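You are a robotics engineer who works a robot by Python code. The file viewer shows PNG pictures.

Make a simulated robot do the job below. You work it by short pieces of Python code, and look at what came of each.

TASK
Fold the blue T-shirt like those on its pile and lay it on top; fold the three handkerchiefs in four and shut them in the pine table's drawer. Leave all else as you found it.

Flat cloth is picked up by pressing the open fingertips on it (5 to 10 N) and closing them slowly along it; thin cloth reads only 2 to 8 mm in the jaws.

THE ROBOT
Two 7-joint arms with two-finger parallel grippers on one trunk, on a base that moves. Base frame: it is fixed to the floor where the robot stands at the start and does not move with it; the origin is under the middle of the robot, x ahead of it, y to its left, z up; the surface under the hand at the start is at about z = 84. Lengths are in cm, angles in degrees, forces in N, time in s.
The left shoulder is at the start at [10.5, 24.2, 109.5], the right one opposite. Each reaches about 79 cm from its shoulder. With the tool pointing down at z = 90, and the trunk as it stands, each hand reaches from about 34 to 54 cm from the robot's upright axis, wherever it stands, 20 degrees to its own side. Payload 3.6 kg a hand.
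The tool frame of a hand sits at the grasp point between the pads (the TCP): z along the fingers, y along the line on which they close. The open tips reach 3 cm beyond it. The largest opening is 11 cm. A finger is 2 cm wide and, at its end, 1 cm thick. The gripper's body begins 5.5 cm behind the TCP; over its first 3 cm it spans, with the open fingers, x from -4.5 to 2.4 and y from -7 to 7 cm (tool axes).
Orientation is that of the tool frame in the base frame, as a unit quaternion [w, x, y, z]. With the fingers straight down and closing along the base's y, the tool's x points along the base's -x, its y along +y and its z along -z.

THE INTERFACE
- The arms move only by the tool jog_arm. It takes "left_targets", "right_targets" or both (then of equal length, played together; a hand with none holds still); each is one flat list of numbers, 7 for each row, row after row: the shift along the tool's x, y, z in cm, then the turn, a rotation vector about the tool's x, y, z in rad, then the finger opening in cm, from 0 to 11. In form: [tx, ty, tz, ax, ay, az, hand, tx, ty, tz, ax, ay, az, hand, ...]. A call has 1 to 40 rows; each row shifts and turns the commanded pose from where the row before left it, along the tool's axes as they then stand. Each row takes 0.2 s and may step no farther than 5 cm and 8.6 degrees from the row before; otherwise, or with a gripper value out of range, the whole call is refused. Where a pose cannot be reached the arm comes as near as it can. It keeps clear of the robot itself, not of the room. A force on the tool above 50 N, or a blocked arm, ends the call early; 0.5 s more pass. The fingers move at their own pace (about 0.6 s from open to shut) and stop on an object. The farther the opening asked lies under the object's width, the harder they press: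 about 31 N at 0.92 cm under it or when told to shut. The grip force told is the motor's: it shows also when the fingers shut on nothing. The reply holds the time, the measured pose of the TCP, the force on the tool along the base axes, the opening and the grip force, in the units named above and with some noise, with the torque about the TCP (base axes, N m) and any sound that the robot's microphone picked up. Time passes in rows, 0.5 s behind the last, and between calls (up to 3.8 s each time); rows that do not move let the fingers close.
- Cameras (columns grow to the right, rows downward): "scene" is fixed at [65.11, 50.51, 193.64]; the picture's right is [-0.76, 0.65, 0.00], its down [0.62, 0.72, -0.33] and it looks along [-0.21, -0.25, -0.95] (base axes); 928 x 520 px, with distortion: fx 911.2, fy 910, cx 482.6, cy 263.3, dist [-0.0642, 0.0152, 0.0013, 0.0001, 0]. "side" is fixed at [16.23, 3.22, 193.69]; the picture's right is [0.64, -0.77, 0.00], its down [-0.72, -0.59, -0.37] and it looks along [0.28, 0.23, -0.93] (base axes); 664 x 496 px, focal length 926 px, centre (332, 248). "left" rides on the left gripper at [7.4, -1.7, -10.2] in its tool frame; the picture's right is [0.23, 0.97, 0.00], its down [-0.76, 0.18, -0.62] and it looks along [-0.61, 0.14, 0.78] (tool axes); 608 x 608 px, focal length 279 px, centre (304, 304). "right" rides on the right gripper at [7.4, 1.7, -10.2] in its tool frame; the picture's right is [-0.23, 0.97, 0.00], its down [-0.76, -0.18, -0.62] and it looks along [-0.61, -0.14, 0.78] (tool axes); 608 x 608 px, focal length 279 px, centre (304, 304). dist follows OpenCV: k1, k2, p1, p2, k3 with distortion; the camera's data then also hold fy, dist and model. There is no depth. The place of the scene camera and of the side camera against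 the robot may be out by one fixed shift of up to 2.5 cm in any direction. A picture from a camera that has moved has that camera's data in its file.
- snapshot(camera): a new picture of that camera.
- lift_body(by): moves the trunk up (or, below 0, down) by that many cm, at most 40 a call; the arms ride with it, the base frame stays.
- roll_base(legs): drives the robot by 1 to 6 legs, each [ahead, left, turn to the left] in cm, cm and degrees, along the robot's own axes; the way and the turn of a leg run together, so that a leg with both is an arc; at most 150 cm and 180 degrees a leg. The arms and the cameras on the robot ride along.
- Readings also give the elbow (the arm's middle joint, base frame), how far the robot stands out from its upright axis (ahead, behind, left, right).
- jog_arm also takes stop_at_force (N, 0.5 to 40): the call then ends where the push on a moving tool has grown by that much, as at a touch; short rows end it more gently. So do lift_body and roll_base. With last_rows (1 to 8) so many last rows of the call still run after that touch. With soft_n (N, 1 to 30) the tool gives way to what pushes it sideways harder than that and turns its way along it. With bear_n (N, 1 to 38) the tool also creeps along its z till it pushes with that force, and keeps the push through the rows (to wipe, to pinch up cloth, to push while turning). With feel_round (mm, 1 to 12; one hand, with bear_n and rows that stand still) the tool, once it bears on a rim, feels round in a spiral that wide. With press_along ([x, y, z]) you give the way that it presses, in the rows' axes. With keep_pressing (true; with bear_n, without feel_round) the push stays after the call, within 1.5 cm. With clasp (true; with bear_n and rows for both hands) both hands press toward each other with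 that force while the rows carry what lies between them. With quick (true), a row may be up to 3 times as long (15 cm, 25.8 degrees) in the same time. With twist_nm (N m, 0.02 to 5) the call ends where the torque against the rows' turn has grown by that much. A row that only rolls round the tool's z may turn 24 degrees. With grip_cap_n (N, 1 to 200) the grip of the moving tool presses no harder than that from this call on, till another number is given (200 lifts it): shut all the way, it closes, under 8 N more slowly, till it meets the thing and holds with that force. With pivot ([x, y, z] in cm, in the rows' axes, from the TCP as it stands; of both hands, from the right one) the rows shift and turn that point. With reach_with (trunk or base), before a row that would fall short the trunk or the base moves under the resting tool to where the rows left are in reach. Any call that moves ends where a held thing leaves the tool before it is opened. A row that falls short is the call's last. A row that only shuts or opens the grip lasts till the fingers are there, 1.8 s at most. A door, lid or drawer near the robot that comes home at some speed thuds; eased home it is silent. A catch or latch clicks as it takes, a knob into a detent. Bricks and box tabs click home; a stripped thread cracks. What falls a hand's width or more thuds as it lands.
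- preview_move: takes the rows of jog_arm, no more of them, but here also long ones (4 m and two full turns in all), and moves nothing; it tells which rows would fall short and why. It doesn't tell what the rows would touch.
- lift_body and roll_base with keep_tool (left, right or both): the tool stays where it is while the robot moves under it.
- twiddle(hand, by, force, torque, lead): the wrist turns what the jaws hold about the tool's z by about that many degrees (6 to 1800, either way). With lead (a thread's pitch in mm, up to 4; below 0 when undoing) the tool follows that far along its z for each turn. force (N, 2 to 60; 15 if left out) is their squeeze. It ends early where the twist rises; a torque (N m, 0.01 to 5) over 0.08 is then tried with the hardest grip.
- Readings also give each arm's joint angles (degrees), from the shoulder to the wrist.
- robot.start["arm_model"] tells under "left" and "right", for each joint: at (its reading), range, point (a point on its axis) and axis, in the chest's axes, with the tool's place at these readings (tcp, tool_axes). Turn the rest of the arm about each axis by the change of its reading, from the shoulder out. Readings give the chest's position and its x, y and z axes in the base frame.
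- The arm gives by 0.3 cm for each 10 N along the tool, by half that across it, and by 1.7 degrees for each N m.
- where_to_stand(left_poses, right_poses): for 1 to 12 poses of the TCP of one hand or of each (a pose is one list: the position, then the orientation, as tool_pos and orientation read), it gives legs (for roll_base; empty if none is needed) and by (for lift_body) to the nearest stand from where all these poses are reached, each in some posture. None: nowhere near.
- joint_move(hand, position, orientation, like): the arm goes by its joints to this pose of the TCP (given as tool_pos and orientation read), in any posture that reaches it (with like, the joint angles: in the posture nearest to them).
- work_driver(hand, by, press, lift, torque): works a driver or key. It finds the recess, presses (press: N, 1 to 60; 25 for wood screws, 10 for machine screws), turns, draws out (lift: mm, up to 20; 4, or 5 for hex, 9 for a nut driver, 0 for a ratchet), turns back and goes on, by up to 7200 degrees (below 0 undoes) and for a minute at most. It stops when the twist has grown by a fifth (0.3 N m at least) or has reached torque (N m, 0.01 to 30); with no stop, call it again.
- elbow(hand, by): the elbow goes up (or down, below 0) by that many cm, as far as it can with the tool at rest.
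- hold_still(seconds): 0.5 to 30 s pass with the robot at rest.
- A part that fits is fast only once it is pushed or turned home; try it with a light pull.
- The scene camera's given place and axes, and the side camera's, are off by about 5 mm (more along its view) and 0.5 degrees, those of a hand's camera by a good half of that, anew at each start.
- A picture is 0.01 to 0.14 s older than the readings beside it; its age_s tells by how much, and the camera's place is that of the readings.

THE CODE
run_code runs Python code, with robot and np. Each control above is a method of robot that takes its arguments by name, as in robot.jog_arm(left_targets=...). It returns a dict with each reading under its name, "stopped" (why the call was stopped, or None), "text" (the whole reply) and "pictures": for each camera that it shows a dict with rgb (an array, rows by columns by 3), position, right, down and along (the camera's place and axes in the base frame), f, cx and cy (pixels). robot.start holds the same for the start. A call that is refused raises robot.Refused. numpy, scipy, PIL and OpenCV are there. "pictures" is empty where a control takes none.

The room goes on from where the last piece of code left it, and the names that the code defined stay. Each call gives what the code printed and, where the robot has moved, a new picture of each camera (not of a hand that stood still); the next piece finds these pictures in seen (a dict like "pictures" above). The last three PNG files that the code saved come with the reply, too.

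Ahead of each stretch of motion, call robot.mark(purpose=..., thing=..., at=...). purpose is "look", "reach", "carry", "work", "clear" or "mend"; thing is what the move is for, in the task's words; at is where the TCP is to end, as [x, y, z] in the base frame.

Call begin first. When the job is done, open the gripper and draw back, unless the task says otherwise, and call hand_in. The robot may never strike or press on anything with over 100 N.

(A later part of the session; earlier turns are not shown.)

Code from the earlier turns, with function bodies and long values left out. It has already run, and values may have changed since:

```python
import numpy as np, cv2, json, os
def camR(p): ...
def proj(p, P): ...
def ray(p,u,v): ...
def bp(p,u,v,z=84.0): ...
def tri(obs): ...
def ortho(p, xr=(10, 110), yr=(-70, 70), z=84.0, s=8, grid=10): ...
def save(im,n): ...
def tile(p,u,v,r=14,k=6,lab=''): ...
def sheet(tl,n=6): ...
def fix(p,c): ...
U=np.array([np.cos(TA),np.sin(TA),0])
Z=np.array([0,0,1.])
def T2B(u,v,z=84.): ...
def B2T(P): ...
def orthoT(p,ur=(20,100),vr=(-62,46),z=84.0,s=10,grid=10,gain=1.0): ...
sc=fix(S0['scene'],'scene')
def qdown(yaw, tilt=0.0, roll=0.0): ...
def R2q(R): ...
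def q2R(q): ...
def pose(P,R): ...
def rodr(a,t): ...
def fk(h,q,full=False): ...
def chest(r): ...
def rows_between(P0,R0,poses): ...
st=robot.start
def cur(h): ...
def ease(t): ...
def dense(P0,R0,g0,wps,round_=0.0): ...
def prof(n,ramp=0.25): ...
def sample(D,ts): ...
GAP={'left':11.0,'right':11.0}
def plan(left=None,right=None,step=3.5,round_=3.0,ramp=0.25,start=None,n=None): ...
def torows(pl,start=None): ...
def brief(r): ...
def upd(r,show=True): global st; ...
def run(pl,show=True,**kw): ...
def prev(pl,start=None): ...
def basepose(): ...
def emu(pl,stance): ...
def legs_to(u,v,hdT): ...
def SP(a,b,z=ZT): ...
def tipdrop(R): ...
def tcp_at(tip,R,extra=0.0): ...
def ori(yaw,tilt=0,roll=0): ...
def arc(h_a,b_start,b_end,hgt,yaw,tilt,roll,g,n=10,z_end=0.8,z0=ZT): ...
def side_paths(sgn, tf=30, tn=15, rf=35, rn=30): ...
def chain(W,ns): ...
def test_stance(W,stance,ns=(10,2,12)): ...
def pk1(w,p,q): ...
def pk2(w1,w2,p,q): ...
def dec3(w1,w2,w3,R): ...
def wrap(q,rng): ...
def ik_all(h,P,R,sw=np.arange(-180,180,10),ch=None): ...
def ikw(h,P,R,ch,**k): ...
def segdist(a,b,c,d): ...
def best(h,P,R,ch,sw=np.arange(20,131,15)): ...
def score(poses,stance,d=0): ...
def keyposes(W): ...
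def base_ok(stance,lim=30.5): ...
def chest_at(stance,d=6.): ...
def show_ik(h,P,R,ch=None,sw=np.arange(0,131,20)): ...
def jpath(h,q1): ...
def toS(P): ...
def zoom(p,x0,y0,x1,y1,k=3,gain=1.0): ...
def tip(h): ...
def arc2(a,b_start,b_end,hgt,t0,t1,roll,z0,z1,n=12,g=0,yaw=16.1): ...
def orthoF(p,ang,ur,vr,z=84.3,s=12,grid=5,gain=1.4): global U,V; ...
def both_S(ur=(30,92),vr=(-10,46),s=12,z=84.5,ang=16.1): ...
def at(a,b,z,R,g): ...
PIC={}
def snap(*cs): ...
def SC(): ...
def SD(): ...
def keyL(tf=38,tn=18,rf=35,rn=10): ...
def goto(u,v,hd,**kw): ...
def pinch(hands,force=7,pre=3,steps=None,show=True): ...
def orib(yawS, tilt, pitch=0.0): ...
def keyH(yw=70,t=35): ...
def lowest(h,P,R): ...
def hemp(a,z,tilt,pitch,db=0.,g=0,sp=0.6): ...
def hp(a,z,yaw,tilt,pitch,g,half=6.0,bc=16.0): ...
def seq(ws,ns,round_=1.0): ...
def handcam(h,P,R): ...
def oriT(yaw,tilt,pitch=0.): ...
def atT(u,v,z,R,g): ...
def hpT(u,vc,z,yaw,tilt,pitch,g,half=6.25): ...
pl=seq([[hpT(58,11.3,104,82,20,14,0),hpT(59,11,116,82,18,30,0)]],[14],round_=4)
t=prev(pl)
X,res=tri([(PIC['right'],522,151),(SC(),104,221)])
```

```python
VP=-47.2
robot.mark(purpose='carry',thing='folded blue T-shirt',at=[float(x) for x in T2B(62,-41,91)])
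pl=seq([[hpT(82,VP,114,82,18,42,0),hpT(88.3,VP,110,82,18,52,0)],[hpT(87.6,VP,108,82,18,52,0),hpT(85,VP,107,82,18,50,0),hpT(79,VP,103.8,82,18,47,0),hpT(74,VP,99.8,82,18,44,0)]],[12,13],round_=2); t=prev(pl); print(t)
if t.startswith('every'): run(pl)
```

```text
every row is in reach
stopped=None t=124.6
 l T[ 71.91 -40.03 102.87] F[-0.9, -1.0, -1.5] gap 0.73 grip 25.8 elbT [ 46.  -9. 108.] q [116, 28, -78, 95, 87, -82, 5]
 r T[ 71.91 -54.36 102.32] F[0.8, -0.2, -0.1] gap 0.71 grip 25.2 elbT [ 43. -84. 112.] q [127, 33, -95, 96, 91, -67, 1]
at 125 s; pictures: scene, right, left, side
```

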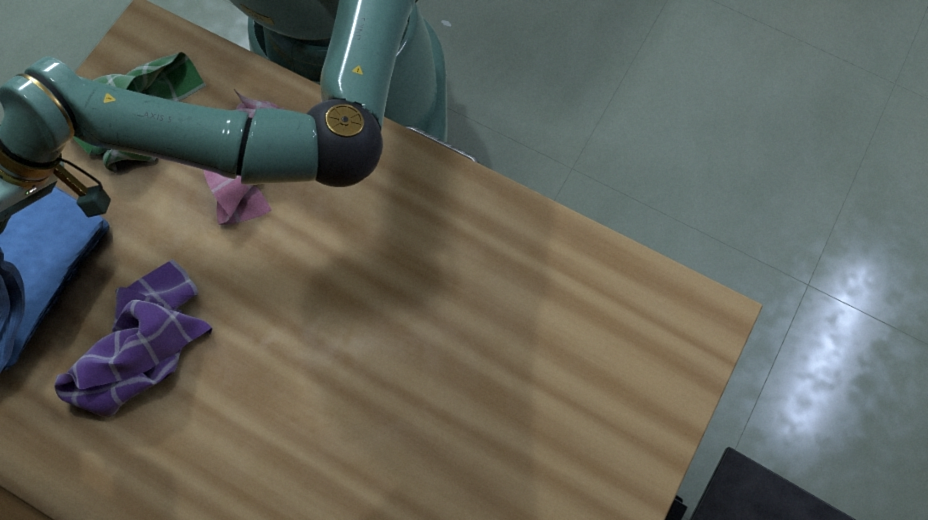

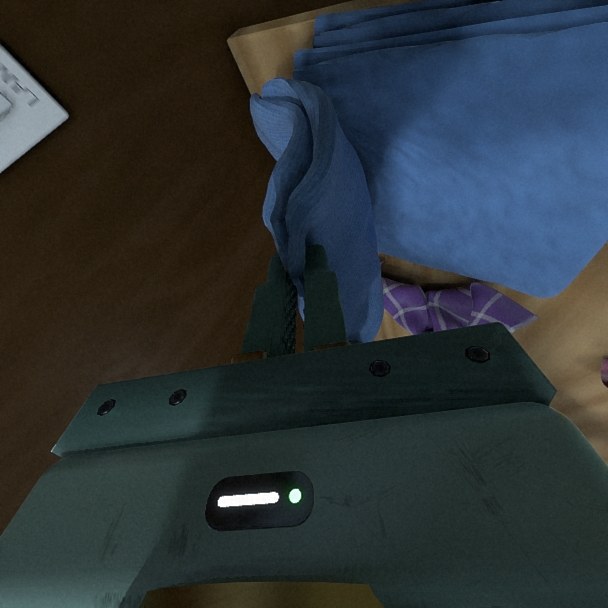

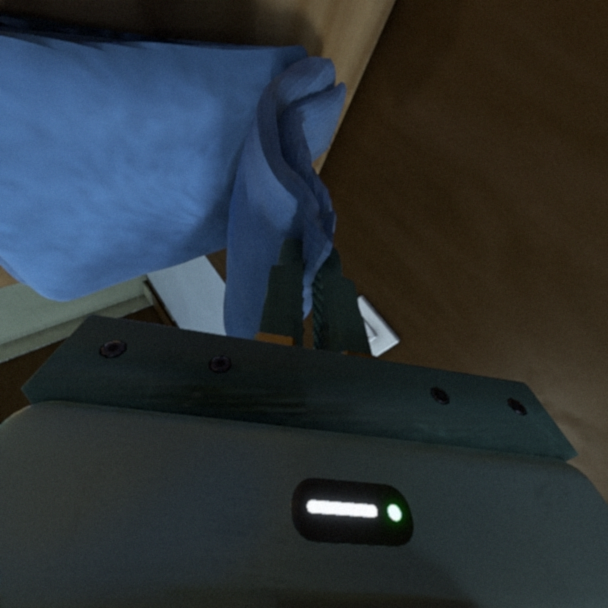

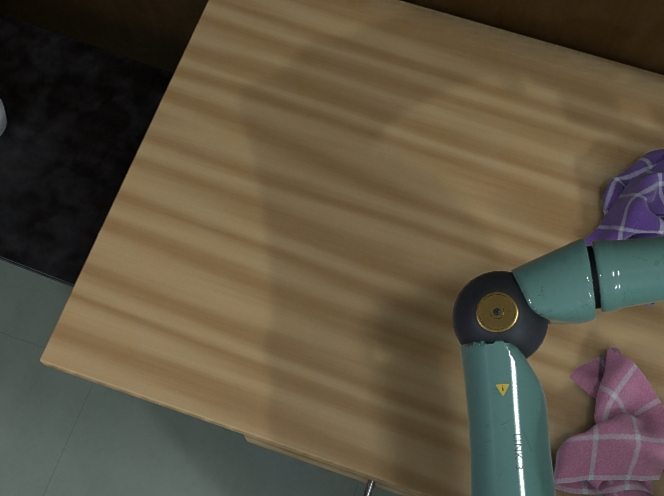

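```python
pl=seq([[hpT(68.5,VP,94.6,82,18,43,0),hpT(63.6,VP,88.8,82,18,42,0)]],[12],round_=2); t=prev(pl); print(t, lowest('left',*pl['left'][-1][:2]), lowest('right',*pl['right'][-1][:2]))
if t.startswith('every'): run(pl); snap('scene','left','right'); save(np.hstack([orthoT(PIC[c],(55,92),(-62,-32),88.5,17,5,1.4) for c in ('left','right','scene')]),'o1.png')
```

```text
every row is in reach (np.float64(90.3), np.float64(93.0), np.float64(99.8)) (np.float64(89.8), np.float64(92.5), np.float64(99.3))
stopped=None t=127.7
 l T[ 61.62 -40.05  91.98] F[-0.2, -0.6, 0.7] gap 0.76 grip 26.6 elbT [ 44.  -6. 103.] q [108, 36, -86, 123, 73, -86, 29]
 r T[ 61.67 -54.27  91.53] F[1.4, 0.9, 1.9] gap 0.71 grip 26.0 elbT [ 42. -88. 108.] q [120, 40, -100, 124, 71, -73, 29]
at 128 s; pictures: scene, right, left, side, o1.png
```

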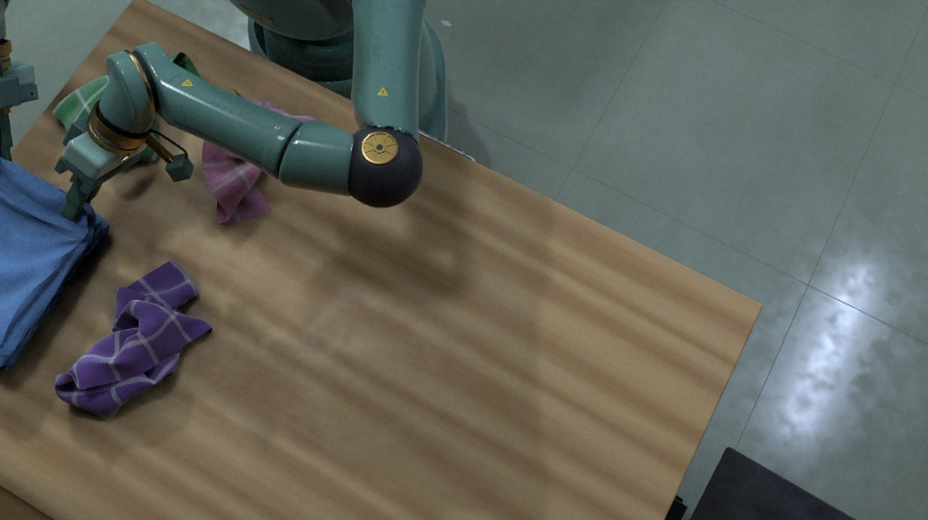

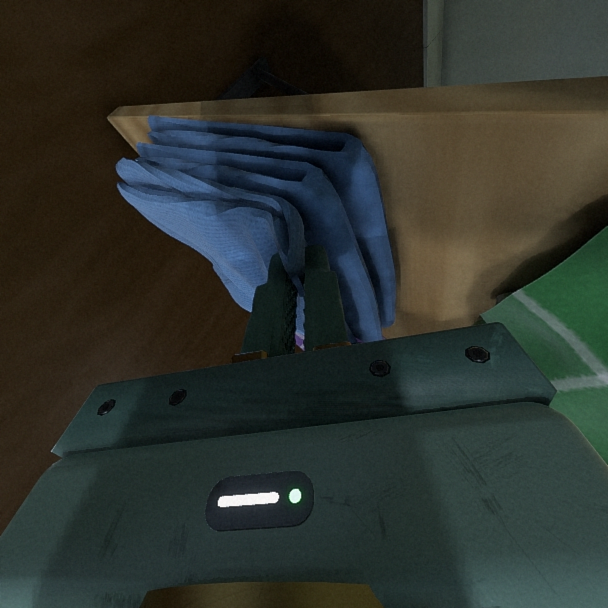

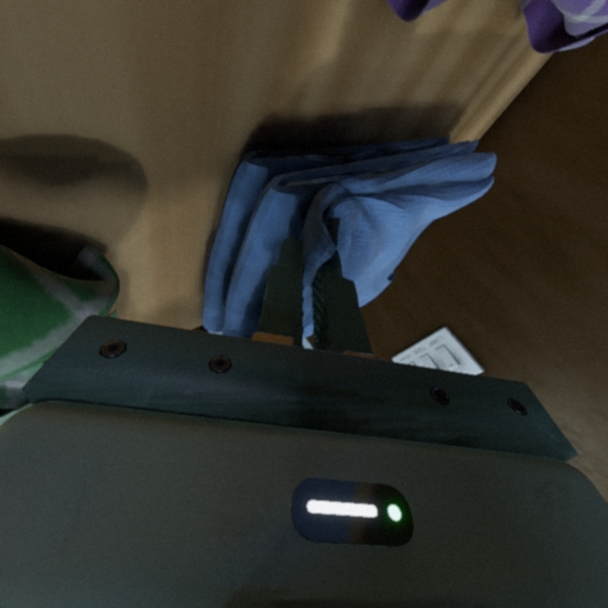

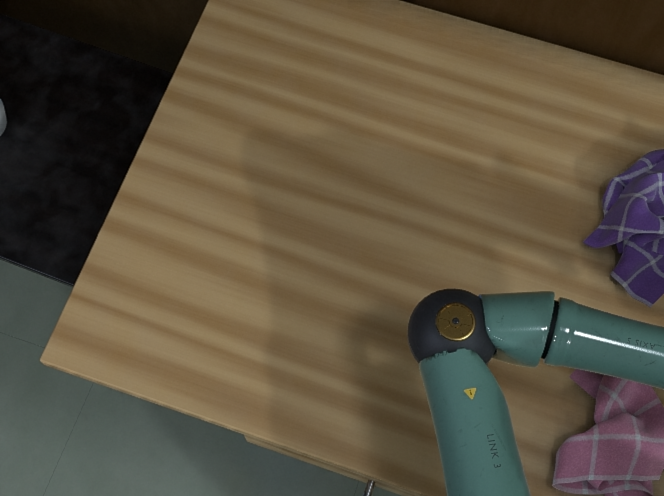

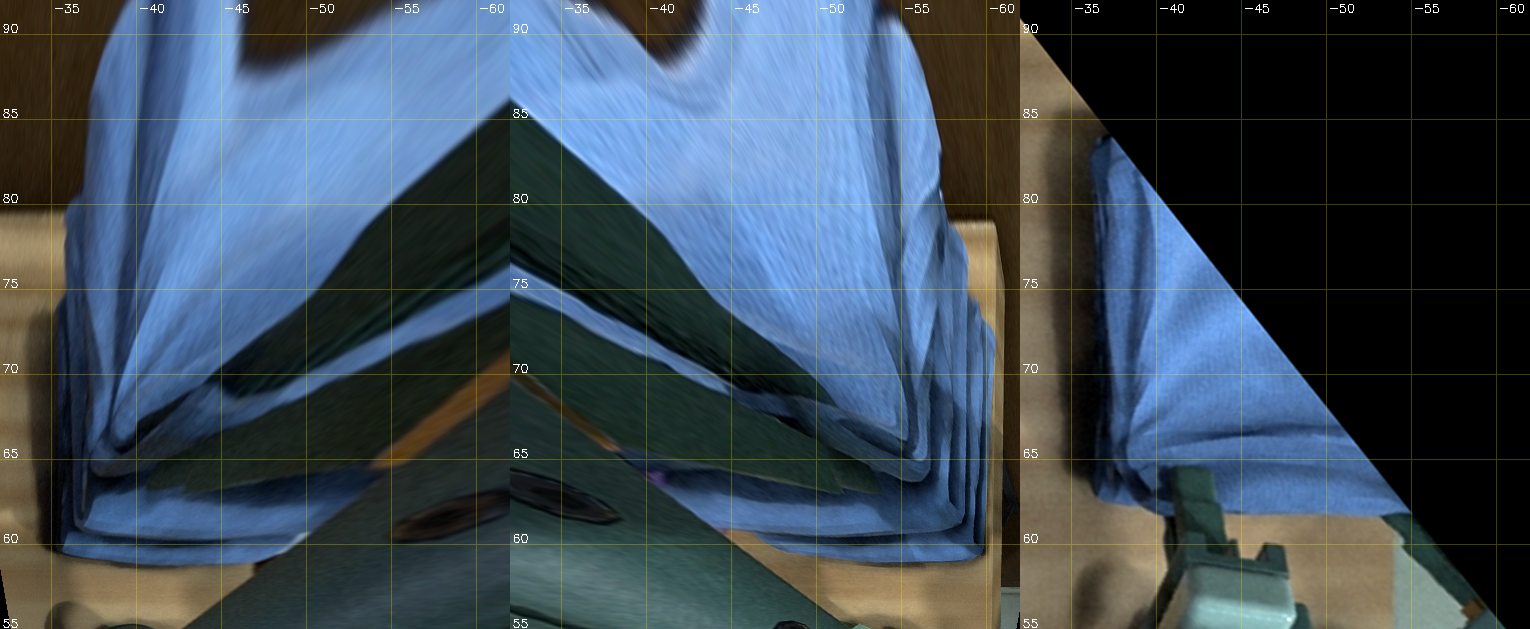

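```python
robot.mark(purpose='clear',thing='folded blue T-shirt',at=[float(x) for x in T2B(55,-38,102)])
W={}
for h in ('left','right'):
    P,R=cur(h); y=R[:,1]*np.sign(R[2,1]); sgn=1 if h=='left' else -1
    W[h]=[(P+y*1.1,R,3.0),(P+y*1.1-R[:,2]*2-U*1.0,R,3.6),(P+y*1.1-R[:,2]*7-U*1.5+Z*2,R,4.0)]
p1=plan(left=W['left'][:1],right=W['right'][:1],n=3,ramp=0); p2=plan(left=W['left'][1:],right=W['right'][1:],n=7,start={h:p1[h][-1] for h in p1})
pl={h:p1[h]+p2[h] for h in p1}; t=prev(pl); print(t)
if t.startswith('every'): run(pl); snap('scene','left','right'); save(np.hstack([orthoT(PIC[c],(55,92),(-62,-32),89,17,5,1.4) for c in ('left','right','scene')]),'o1.png')
```

```text
every row is in reach
stopped=None t=130.8
 l T[ 56.18 -37.75  99.37] F[-1.1, -0.4, -1.3] gap 4.05 grip 0.0 elbT [ 42.  -3. 109.] q [120, 41, -82, 133, 91, -94, 34]
 r T[ 56.26 -56.56  98.98] F[0.7, -0.5, 0.4] gap 3.84 grip 0.0 elbT [ 38. -91. 112.] q [133, 47, -97, 134, 87, -79, 30]
at 131 s; pictures: scene, right, left, side, o1.png
```

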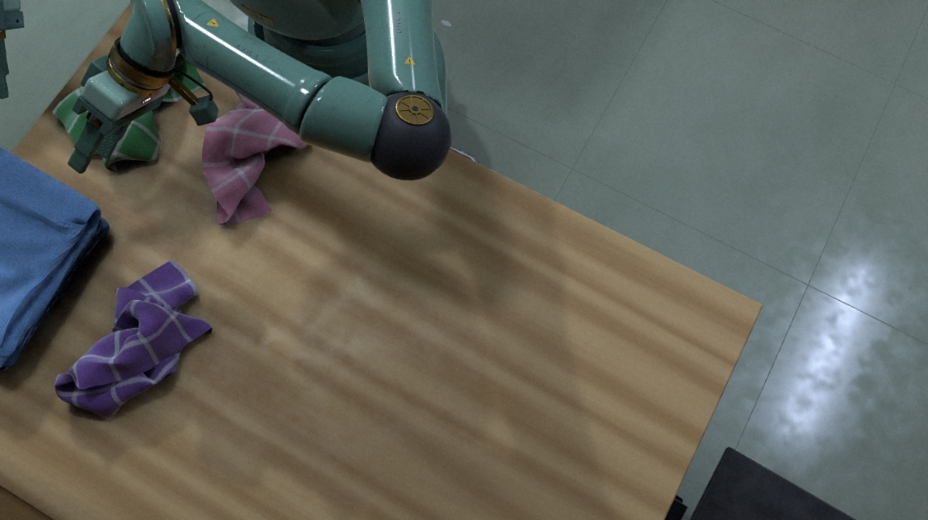

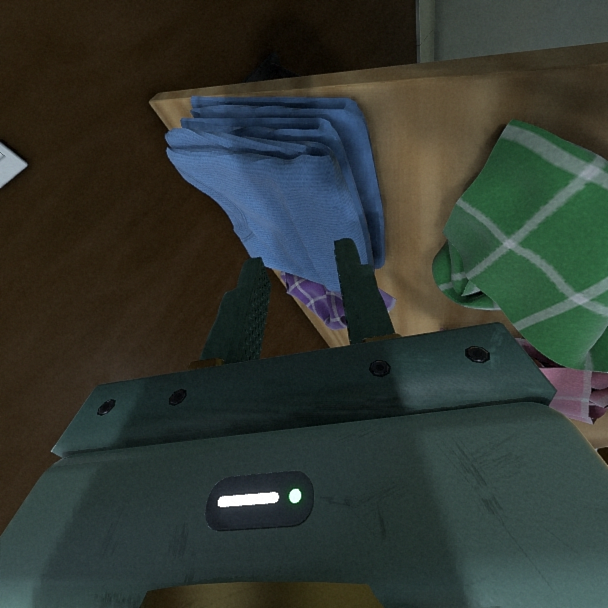

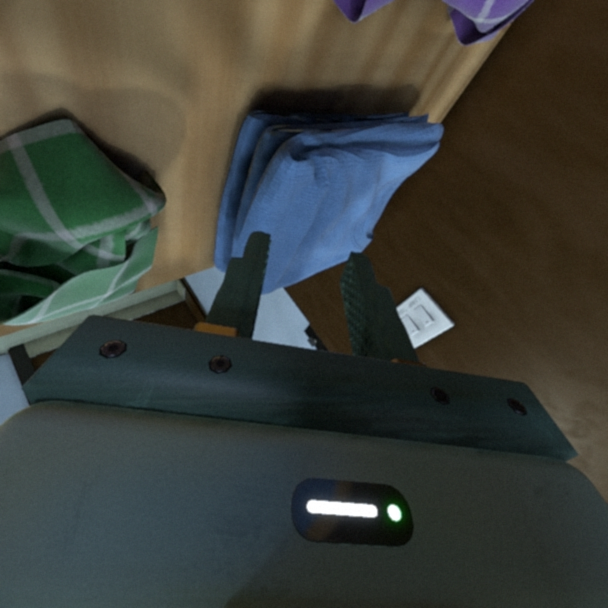

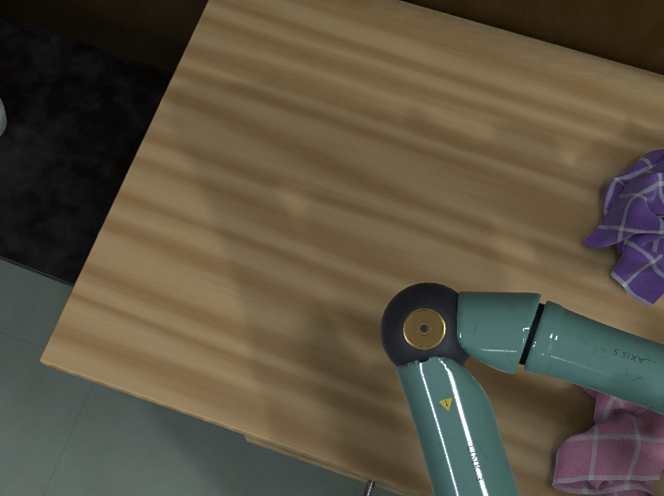

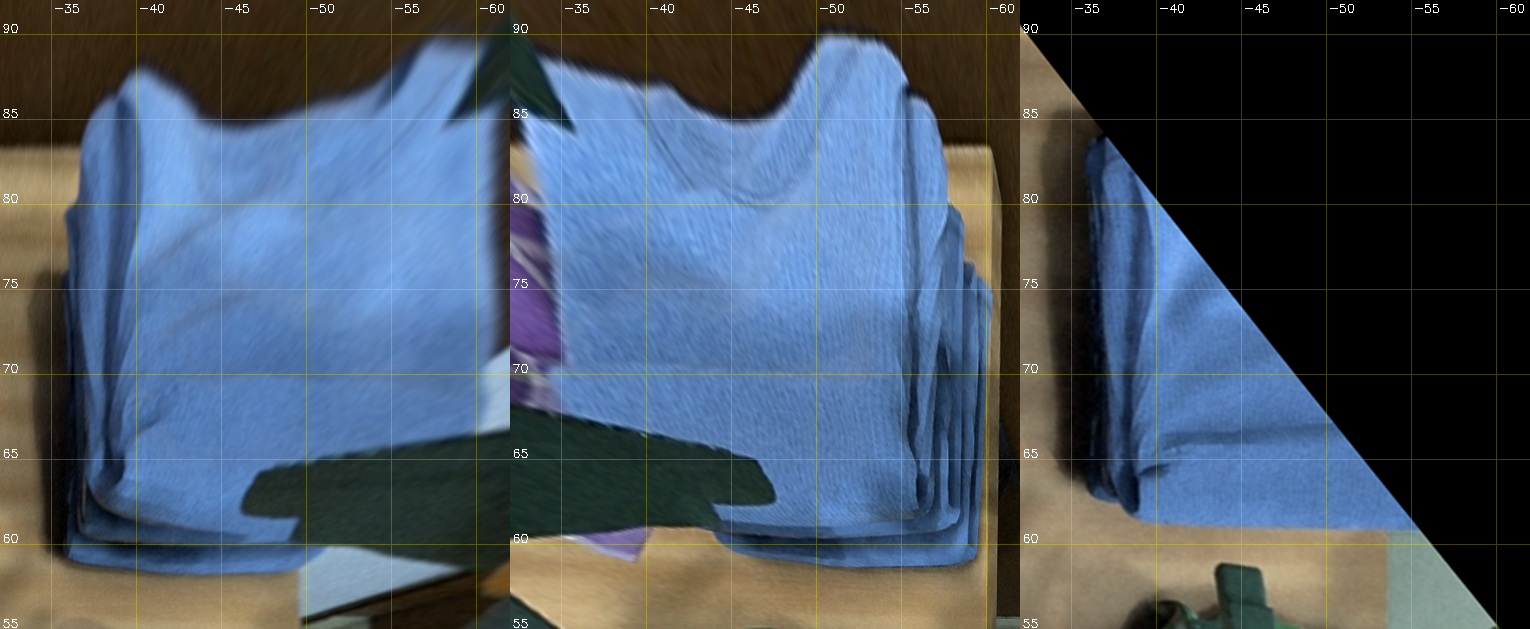

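```python
G_L=PIC['left']; G_R=PIC['right']
save(np.hstack([zoom(G_L,0,100,190,340,4,1.8),zoom(G_R,418,100,608,340,4,1.8)]),'o1.png')
save(zoom(sc,45,40,215,180,8,1.8),'o2.png')
```

```text
at 131 s; pictures: o1.png, o2.png
```

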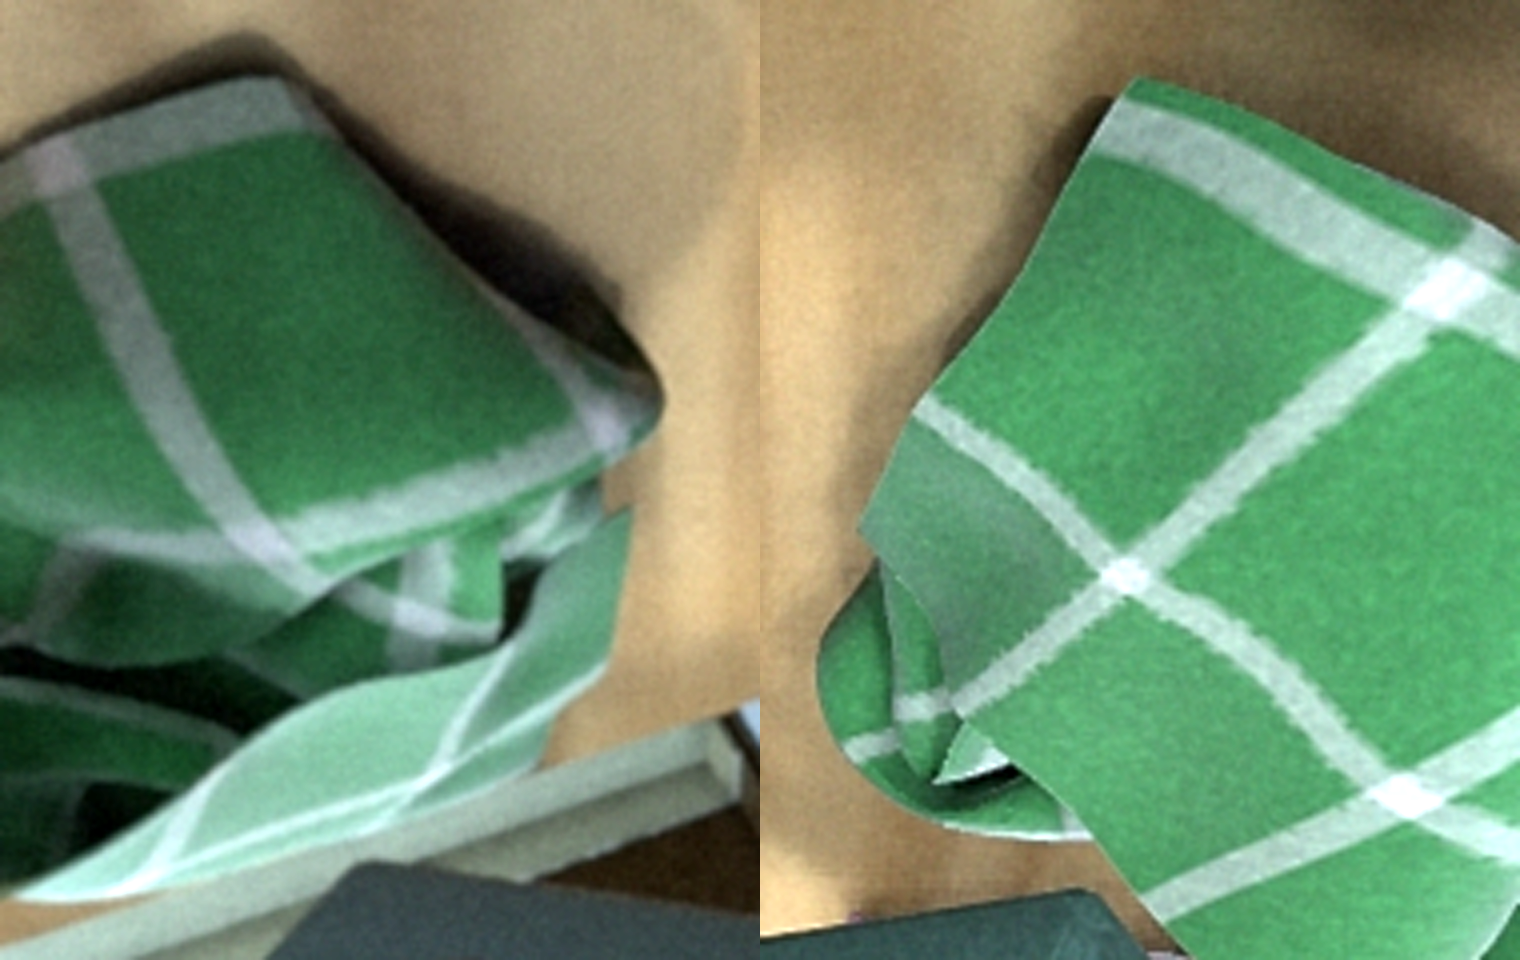

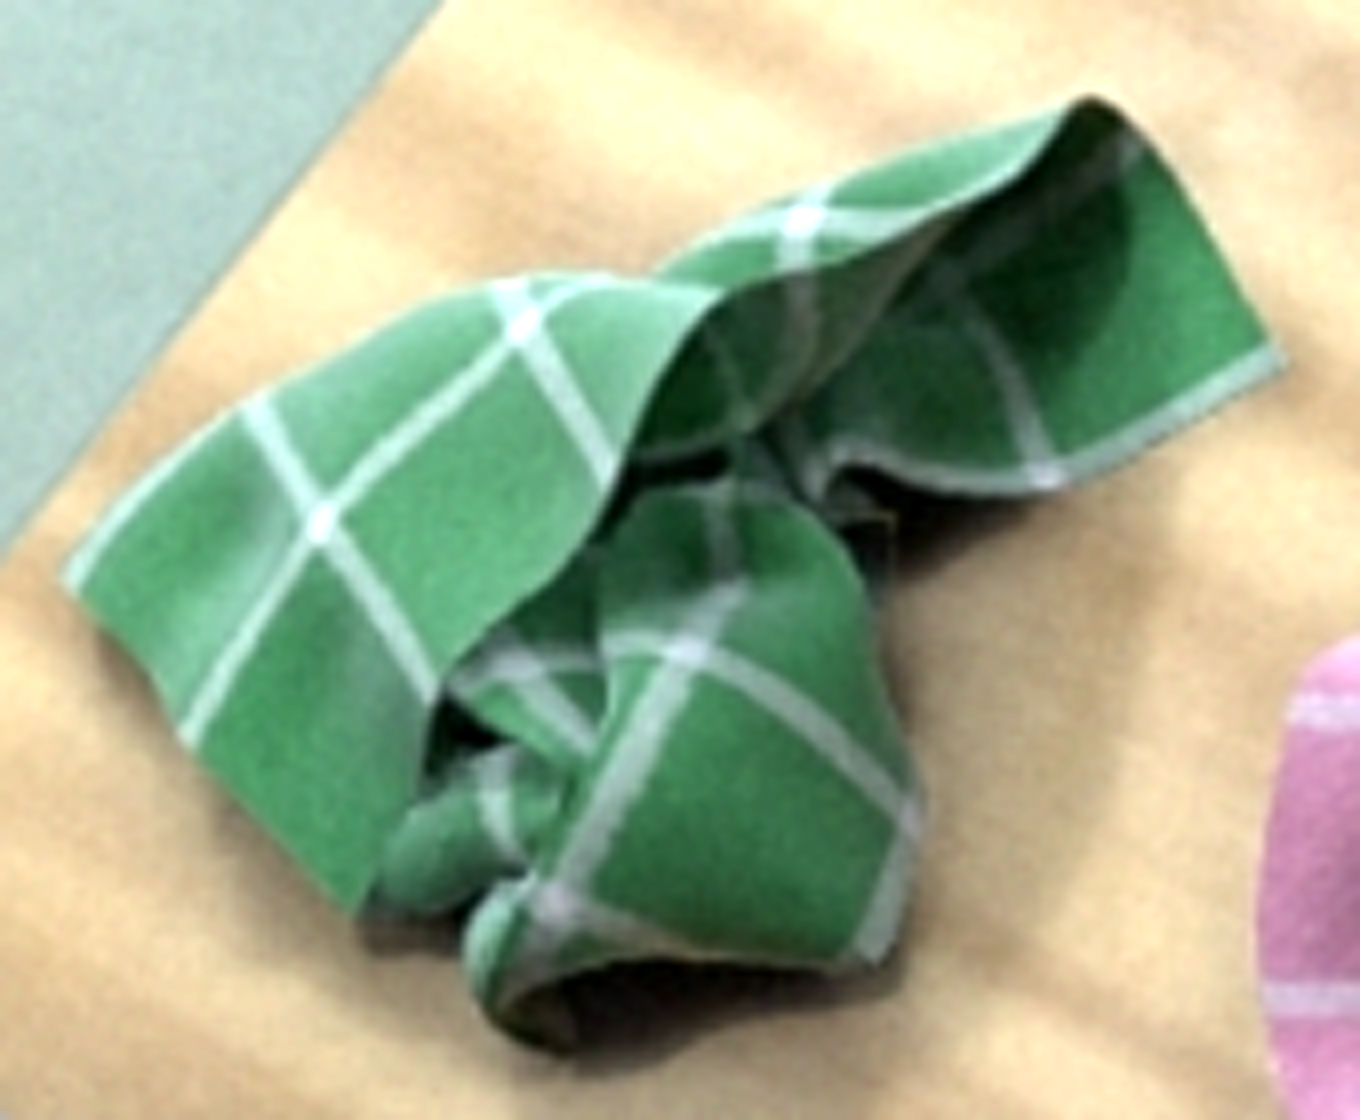

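```python
def zp(x0,y0,k,u,v): return (x0+(u+0.5)/k-0.5,y0+(v+0.5)/k-0.5)
def T3(name,obs):
    X,res=tri(obs); print(name,B2T(X).round(1),np.round(res,2)); return B2T(X)
S_=lambda u,v:(sc,)+zp(45,40,8,u,v); R_=lambda u,v:(G_R,)+zp(418,100,4,u-760,v+0); L_=lambda u,v:(G_L,)+zp(0,100,4,u,v)
T3('C1',[S_(355,915),R_(860,525),L_(632,508)])
T3('x11',[S_(320,522),R_(1125,577),L_(432,785)])
T3('edgeA1',[S_(187,742),R_(918,402),L_(607,668)])
T3('edgeB1',[S_(435,698),R_(955,708),L_(508,648)])
T3('edgeB2',[S_(610,478),R_(1152,908),L_(208,790)])
T3('x12',[S_(520,325),R_(1410,797),L_(160,868)])
T3('fold',[S_(65,580),R_(1105,120)])
T3('C3?',[S_(872,965),L_(300,100)])
T3('x',[S_(910,825),L_(60,165)])
T3('knob',[S_(545,905),L_(600,425)])
print('C2',[B2T(bp(*S_(1285,360),z)).round(1) for z in (84,85,86)])
save(zoom(sc,190,80,330,235,7,1.6),'o1.png'); save(zoom(sc,45,250,225,425,6,1.8),'o2.png')
```

```text
C1 [ 55.5 -47.   85.3] [0.2  0.38 0.29]
x11 [ 50.4 -50.1  88.1] [0.18 0.38 0.43]
edgeA1 [ 54.4 -51.   86. ] [0.18 0.35 0.29]
edgeB1 [ 52.2 -46.2  88.5] [0.2  0.45 0.47]
edgeB2 [ 48.  -44.7  90.4] [0.23 0.55 0.7 ]
x12 [ 46.2 -48.3  89.3] [0.05 0.23 0.19]
fold [ 52.8 -55.3  85.1] [0.19 0.19]
C3? [ 51.8 -39.2  84.4] [0.09 0.09]
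x [ 49.1 -40.8  83.2] [0.06 0.06]
knob [ 54.1 -42.8  87.3] [0.03 0.03]
C2 [array([ 38.9, -39.6,  84. ]), array([ 39.3, -39.1,  85. ]), array([ 39.6, -38.5,  86. ])]
at 131 s; pictures: o1.png, o2.png
```

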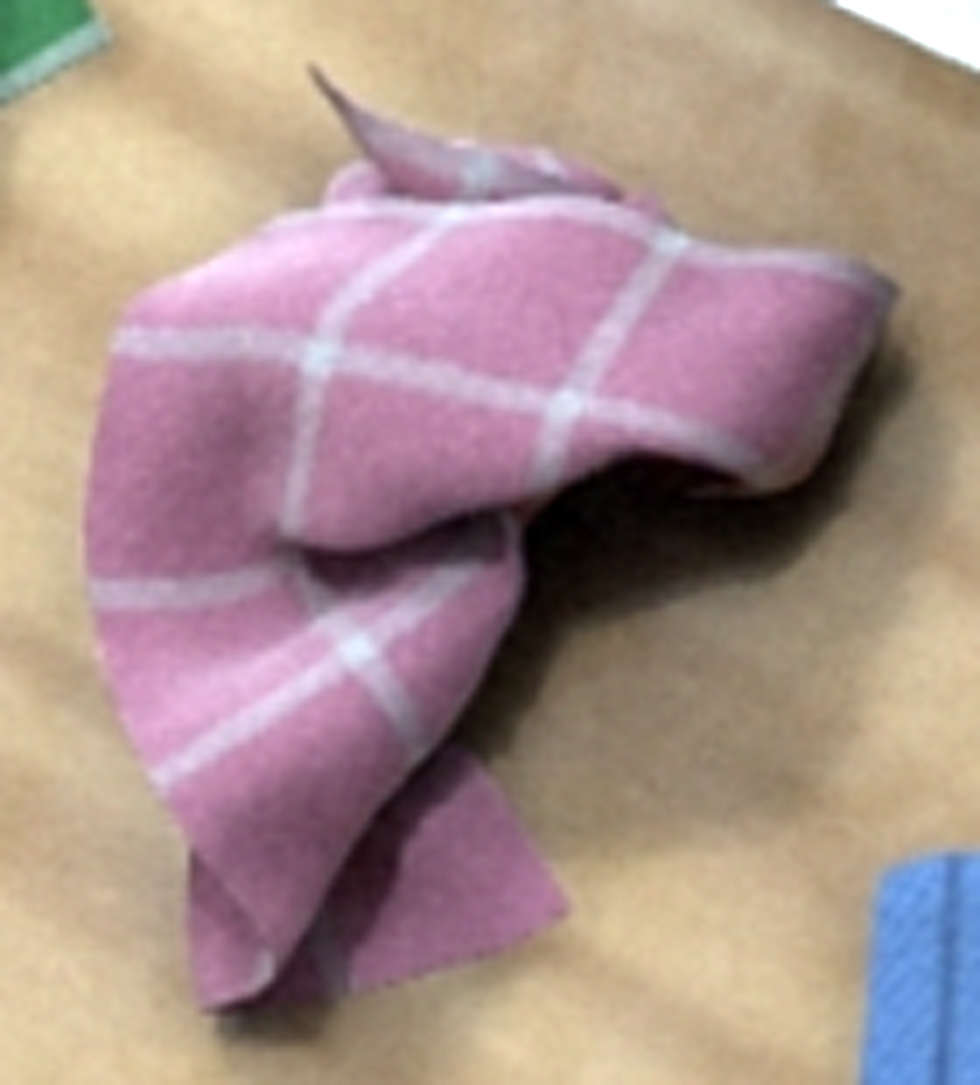

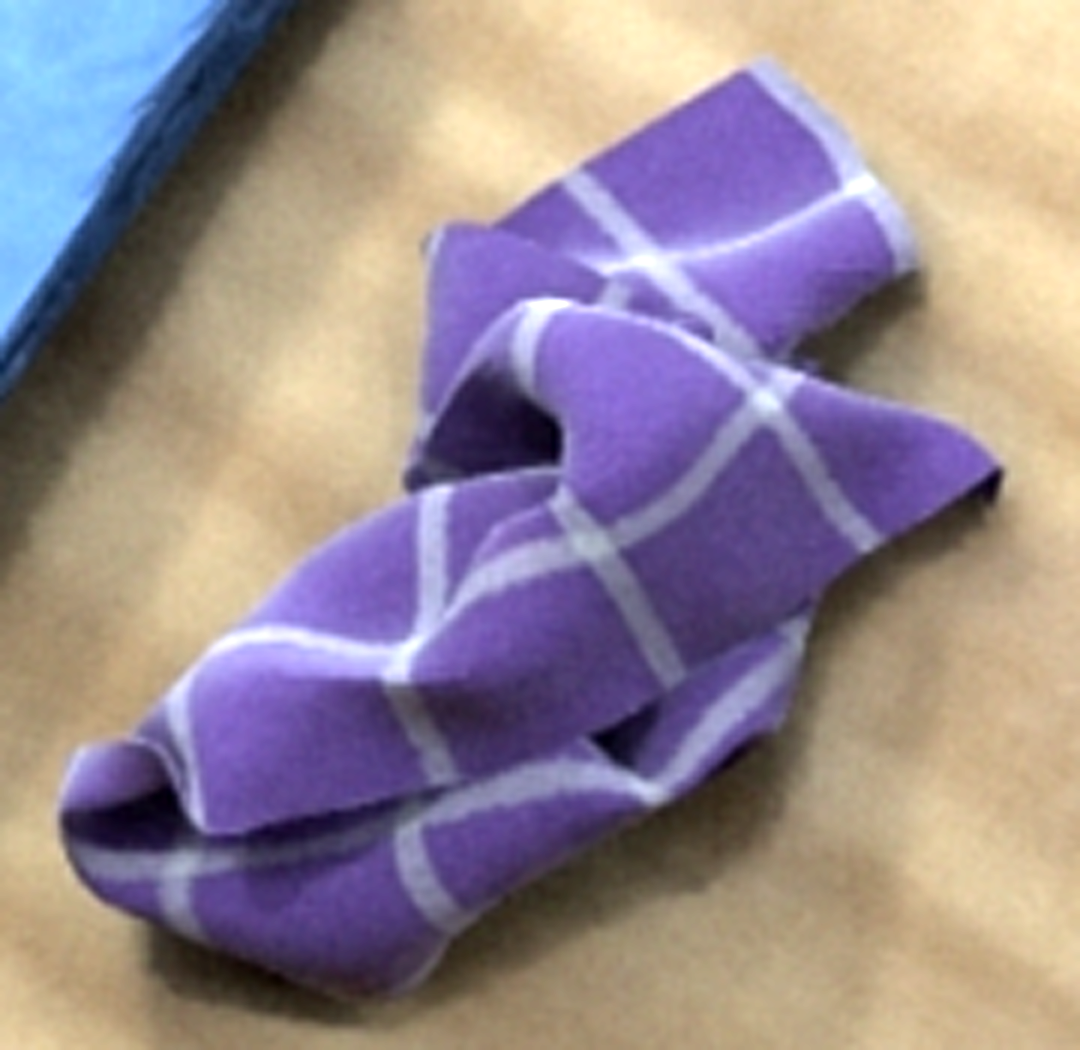

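```python
C2=np.array([39.0,-39.5]); dg=np.array([0.33,-0.944])
Rg=oriT(19,5); c=C2+dg*1.9
robot.mark(purpose='reach',thing='green handkerchief, corner',at=[float(x) for x in T2B(c[0],c[1],87)])
Lwait=atT(62,-27,103,oriT(-60,55),4.5)
pl=plan(left=[atT(60,-33,101,oriT(-70,35,20),4.2),Lwait],right=[atT(48,-50,98,oriT(50,10,15),3.2),atT(c[0],c[1],93,Rg,2.8),atT(c[0],c[1],88,Rg,2.8)],round_=4,step=3); t=prev(pl); print(t)
if t.startswith('every'): run(pl); snap('scene','right'); save(np.hstack([orthoT(PIC[c_],(32,50),(-50,-32),84.2,36,2,1.5) for c_ in ('right','scene')]),'o1.png')
```

```text
every row is in reach
stopped=None t=134.7
 l T[ 60.76 -24.78 105.48] F[-2.3, -1.6, -1.3] gap 4.35 grip 0.1 elbT [ 33.   6. 104.] q [108, 66, -65, 110, 131, -70, 6]
 r T[ 39.35 -41.42  90.98] F[-0.1, 0.0, 0.4] gap 2.93 grip 0.1 elbT [ 42. -68. 122.] q [147, 1, -105, 119, 136, -73, 109]
at 135 s; pictures: scene, right, left, side, o1.png
```

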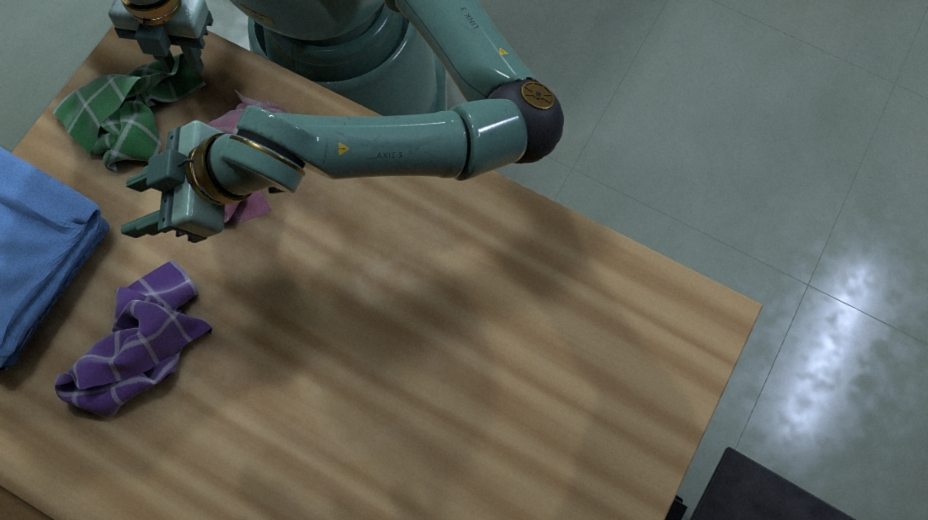

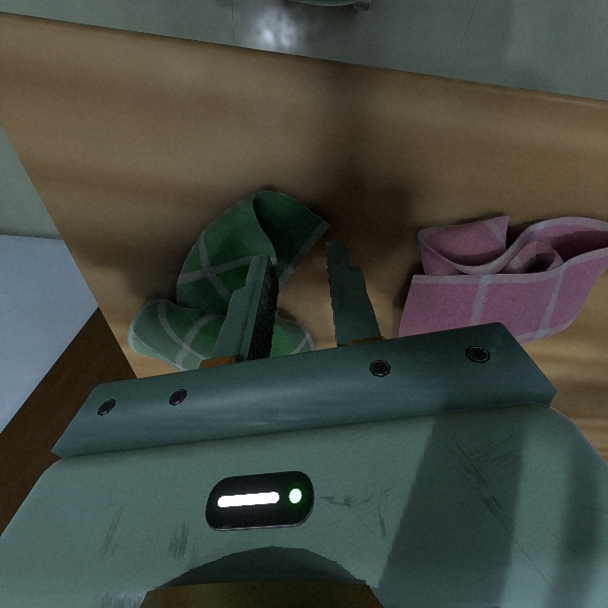

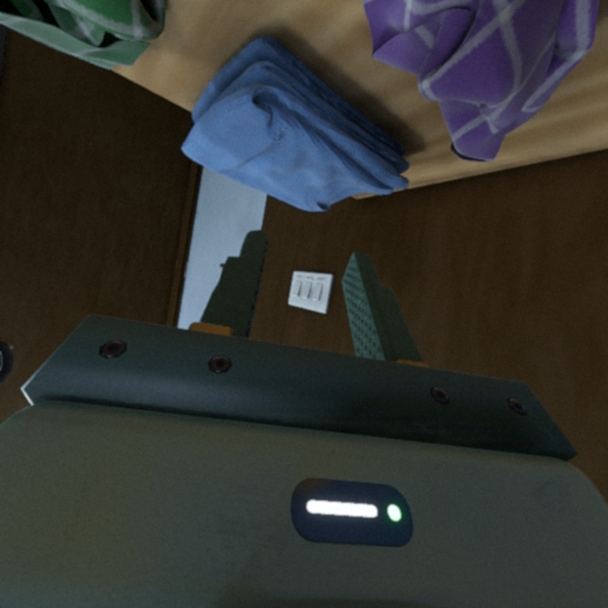

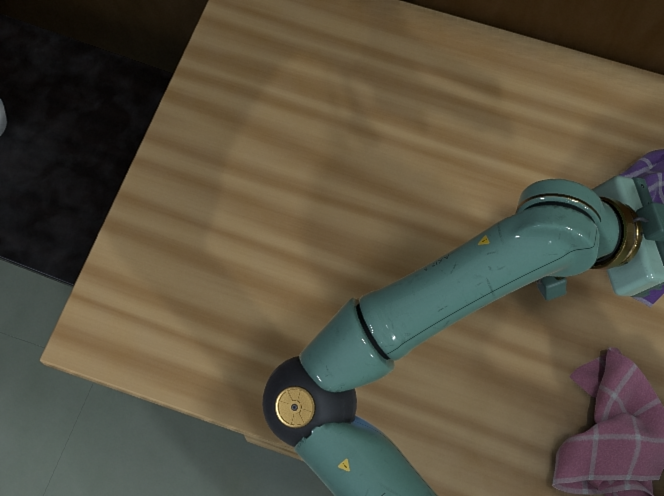

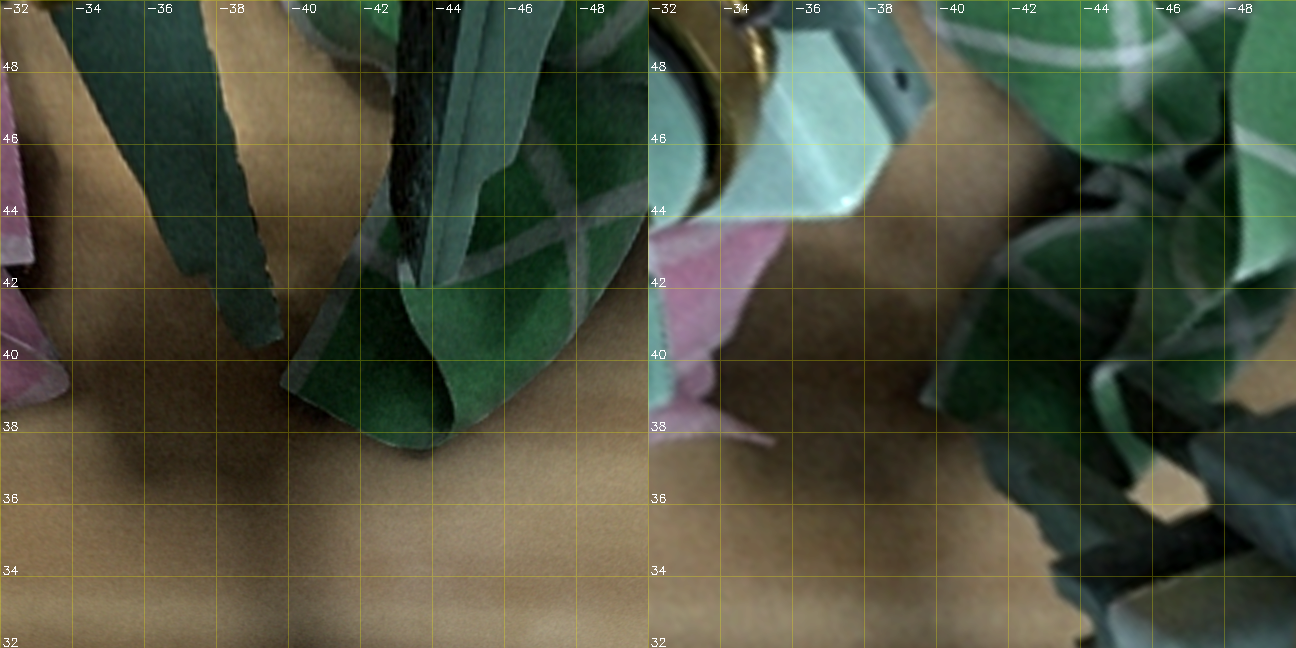

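```python
C2=np.array([39.1,-39.7]); c=C2+dg*1.8; c0=c-dg*2.2
pl=plan(right=[atT(c0[0],c0[1],87.6,Rg,2.8),atT(c0[0],c0[1],85.0,Rg,2.8),atT(c[0],c[1],84.9,Rg,2.8),atT(c[0],c[1],84.4,Rg,2.8)],step=1.2,round_=0.5)
run(pl,stop_at_force=5); snap('right'); a=PIC['right']['rgb'].copy()
pinch(['right'],7); print(B2T(tip('right'))); snap('right')
save(np.hstack([np.clip(cv2.resize(x[170:350,200:420],None,fx=3,fy=3,interpolation=cv2.INTER_CUBIC)*2.5,0,255).astype(np.uint8) for x in (a,PIC['right']['rgb'])]),'o1.png')
```

```text
stopped=None t=136.5
 l T[ 60.73 -24.8  105.44] F[-2.1, -1.4, -1.3] gap 4.35 grip 0.1 elbT [ 33.   6. 104.] q [108, 66, -65, 110, 131, -70, 6]
 r T[ 38.74 -39.43  89.6 ] F[-0.1, 0.1, 0.3] gap 2.93 grip 0.0 elbT [ 42. -66. 121.] q [146, -3, -105, 117, 133, -71, 110]
stopped=None t=138.2
 l T[ 60.73 -24.83 105.4 ] F[-2.4, -1.3, -1.2] gap 4.35 grip 0.2 elbT [ 33.   6. 104.] q [108, 66, -65, 110, 131, -70, 6]
 r T[ 38.71 -39.43  89.13] F[0.1, -0.1, 0.2] gap 2.93 grip 0.1 elbT [ 47. -67. 111.] q [122, 0, -90, 117, 129, -101, 130]
[ 38.96564125 -39.33503156  86.06886308]
at 138 s; pictures: scene, right, side, o1.png
```

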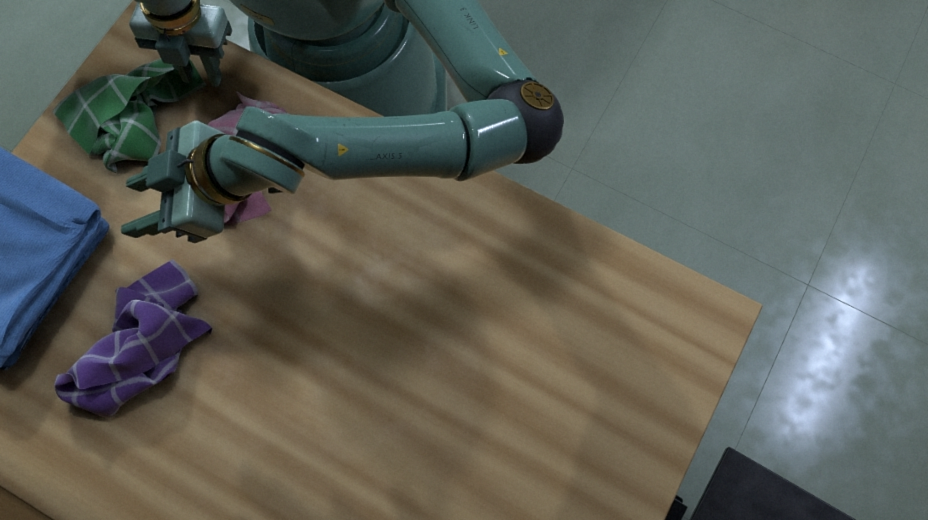

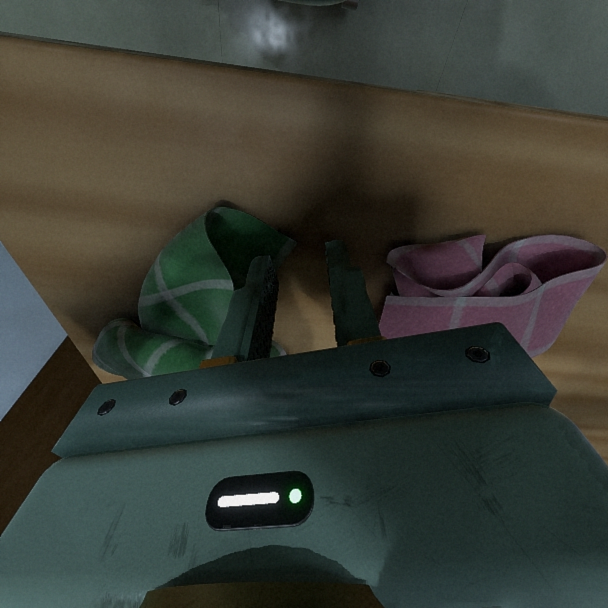

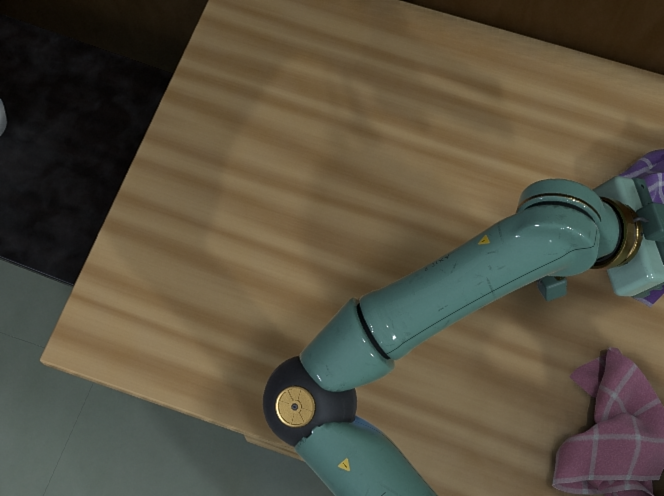

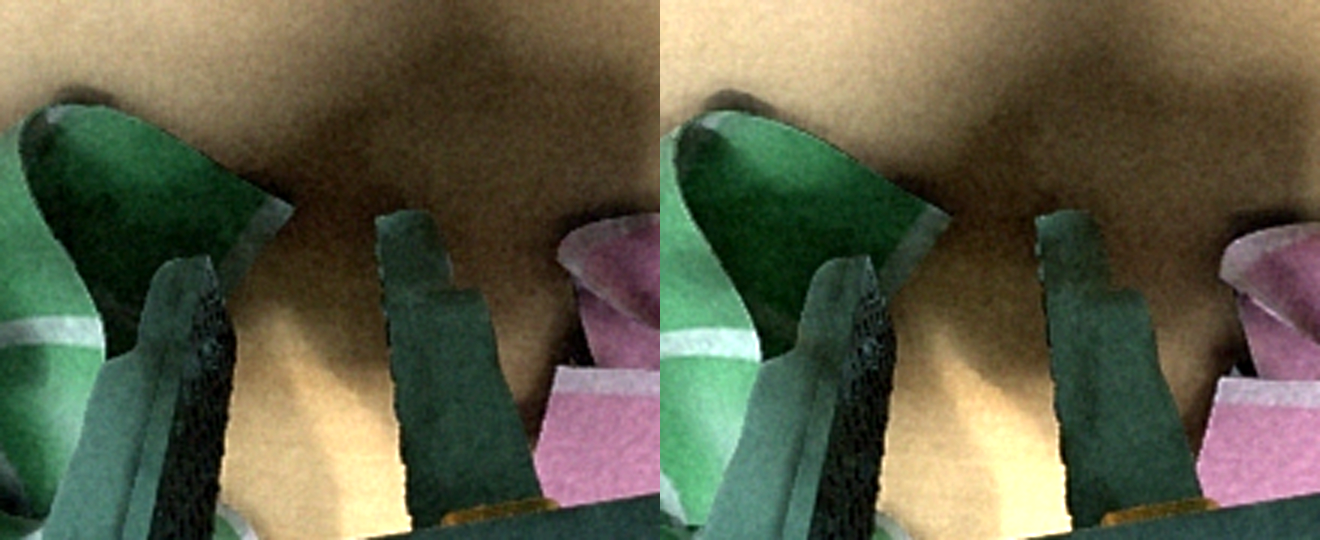

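```python
print(st['text'][:600]); GAP['right']=2.8
pl=plan(right=[atT(c0[0],c0[1],85.0,Rg,2.8),atT(c[0],c[1],84.9,Rg,2.8),atT(c[0],c[1],84.0,Rg,2.8)],step=1.2,round_=0.5); print(prev(pl))
for tl in (0,-10,15):
    R_=oriT(19,tl); pl=plan(right=[atT(c0[0],c0[1],85.0,R_,2.8),atT(c[0],c[1],84.9,R_,2.8),atT(c[0],c[1],84.0,R_,2.8)],step=1.2,round_=0.5); print(tl,prev(pl))
```

```text
clock: 138.2
left_tool_pos: [65.59, -1.65, 105.4]
left_orientation: [0.434, 0.295, 0.837, -0.155]
left_contact_force: [-2.4, -1.3, -1.2]
left_mean force: [-2.36, -1.16, -1.22]
left_ft_torque: [0.01, -0.31, 0.25]
left_finger_gap: 4.35
left_grip_force: 0.2
left_joint angles: [108.4, 65.5, -65.0, 110.0, 131.1, -70.5, 5.8]
left_elbow: [28.6, 17.0, 104.38]
right_tool_pos: [50.19, -23.11, 89.13]
right_orientation: [0.042, -0.339, 0.94, 0.016]
right_contact_force: [0.1, -0.1, 0.2]
right_mean force: [0.1, -0.01, 0.25]
right_ft_torque: [0.0, 0.01, 0.0]
right_finger_gap: 2.93
right_grip_force: 0.1
right
right hand would fall short: row 1 (row 1: the arm would meet the robot's body; short by 0.6 cm and 0.0 degrees; another posture of the arm reaches the last pose; with reach_with the robot looks for a place from which the rows are in reach)
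0 every row is in reach
-10 every row is in reach
15 right hand would fall short: row 5 (row 5: the arm would meet the robot's body; short by 0.4 cm and 2.0 degrees; the last pose is in reach with the trunk moved by 10.0 cm; with reach_with the robot looks for a place from which the rows are in reach)
at 138 s; pictures: scene, side
```

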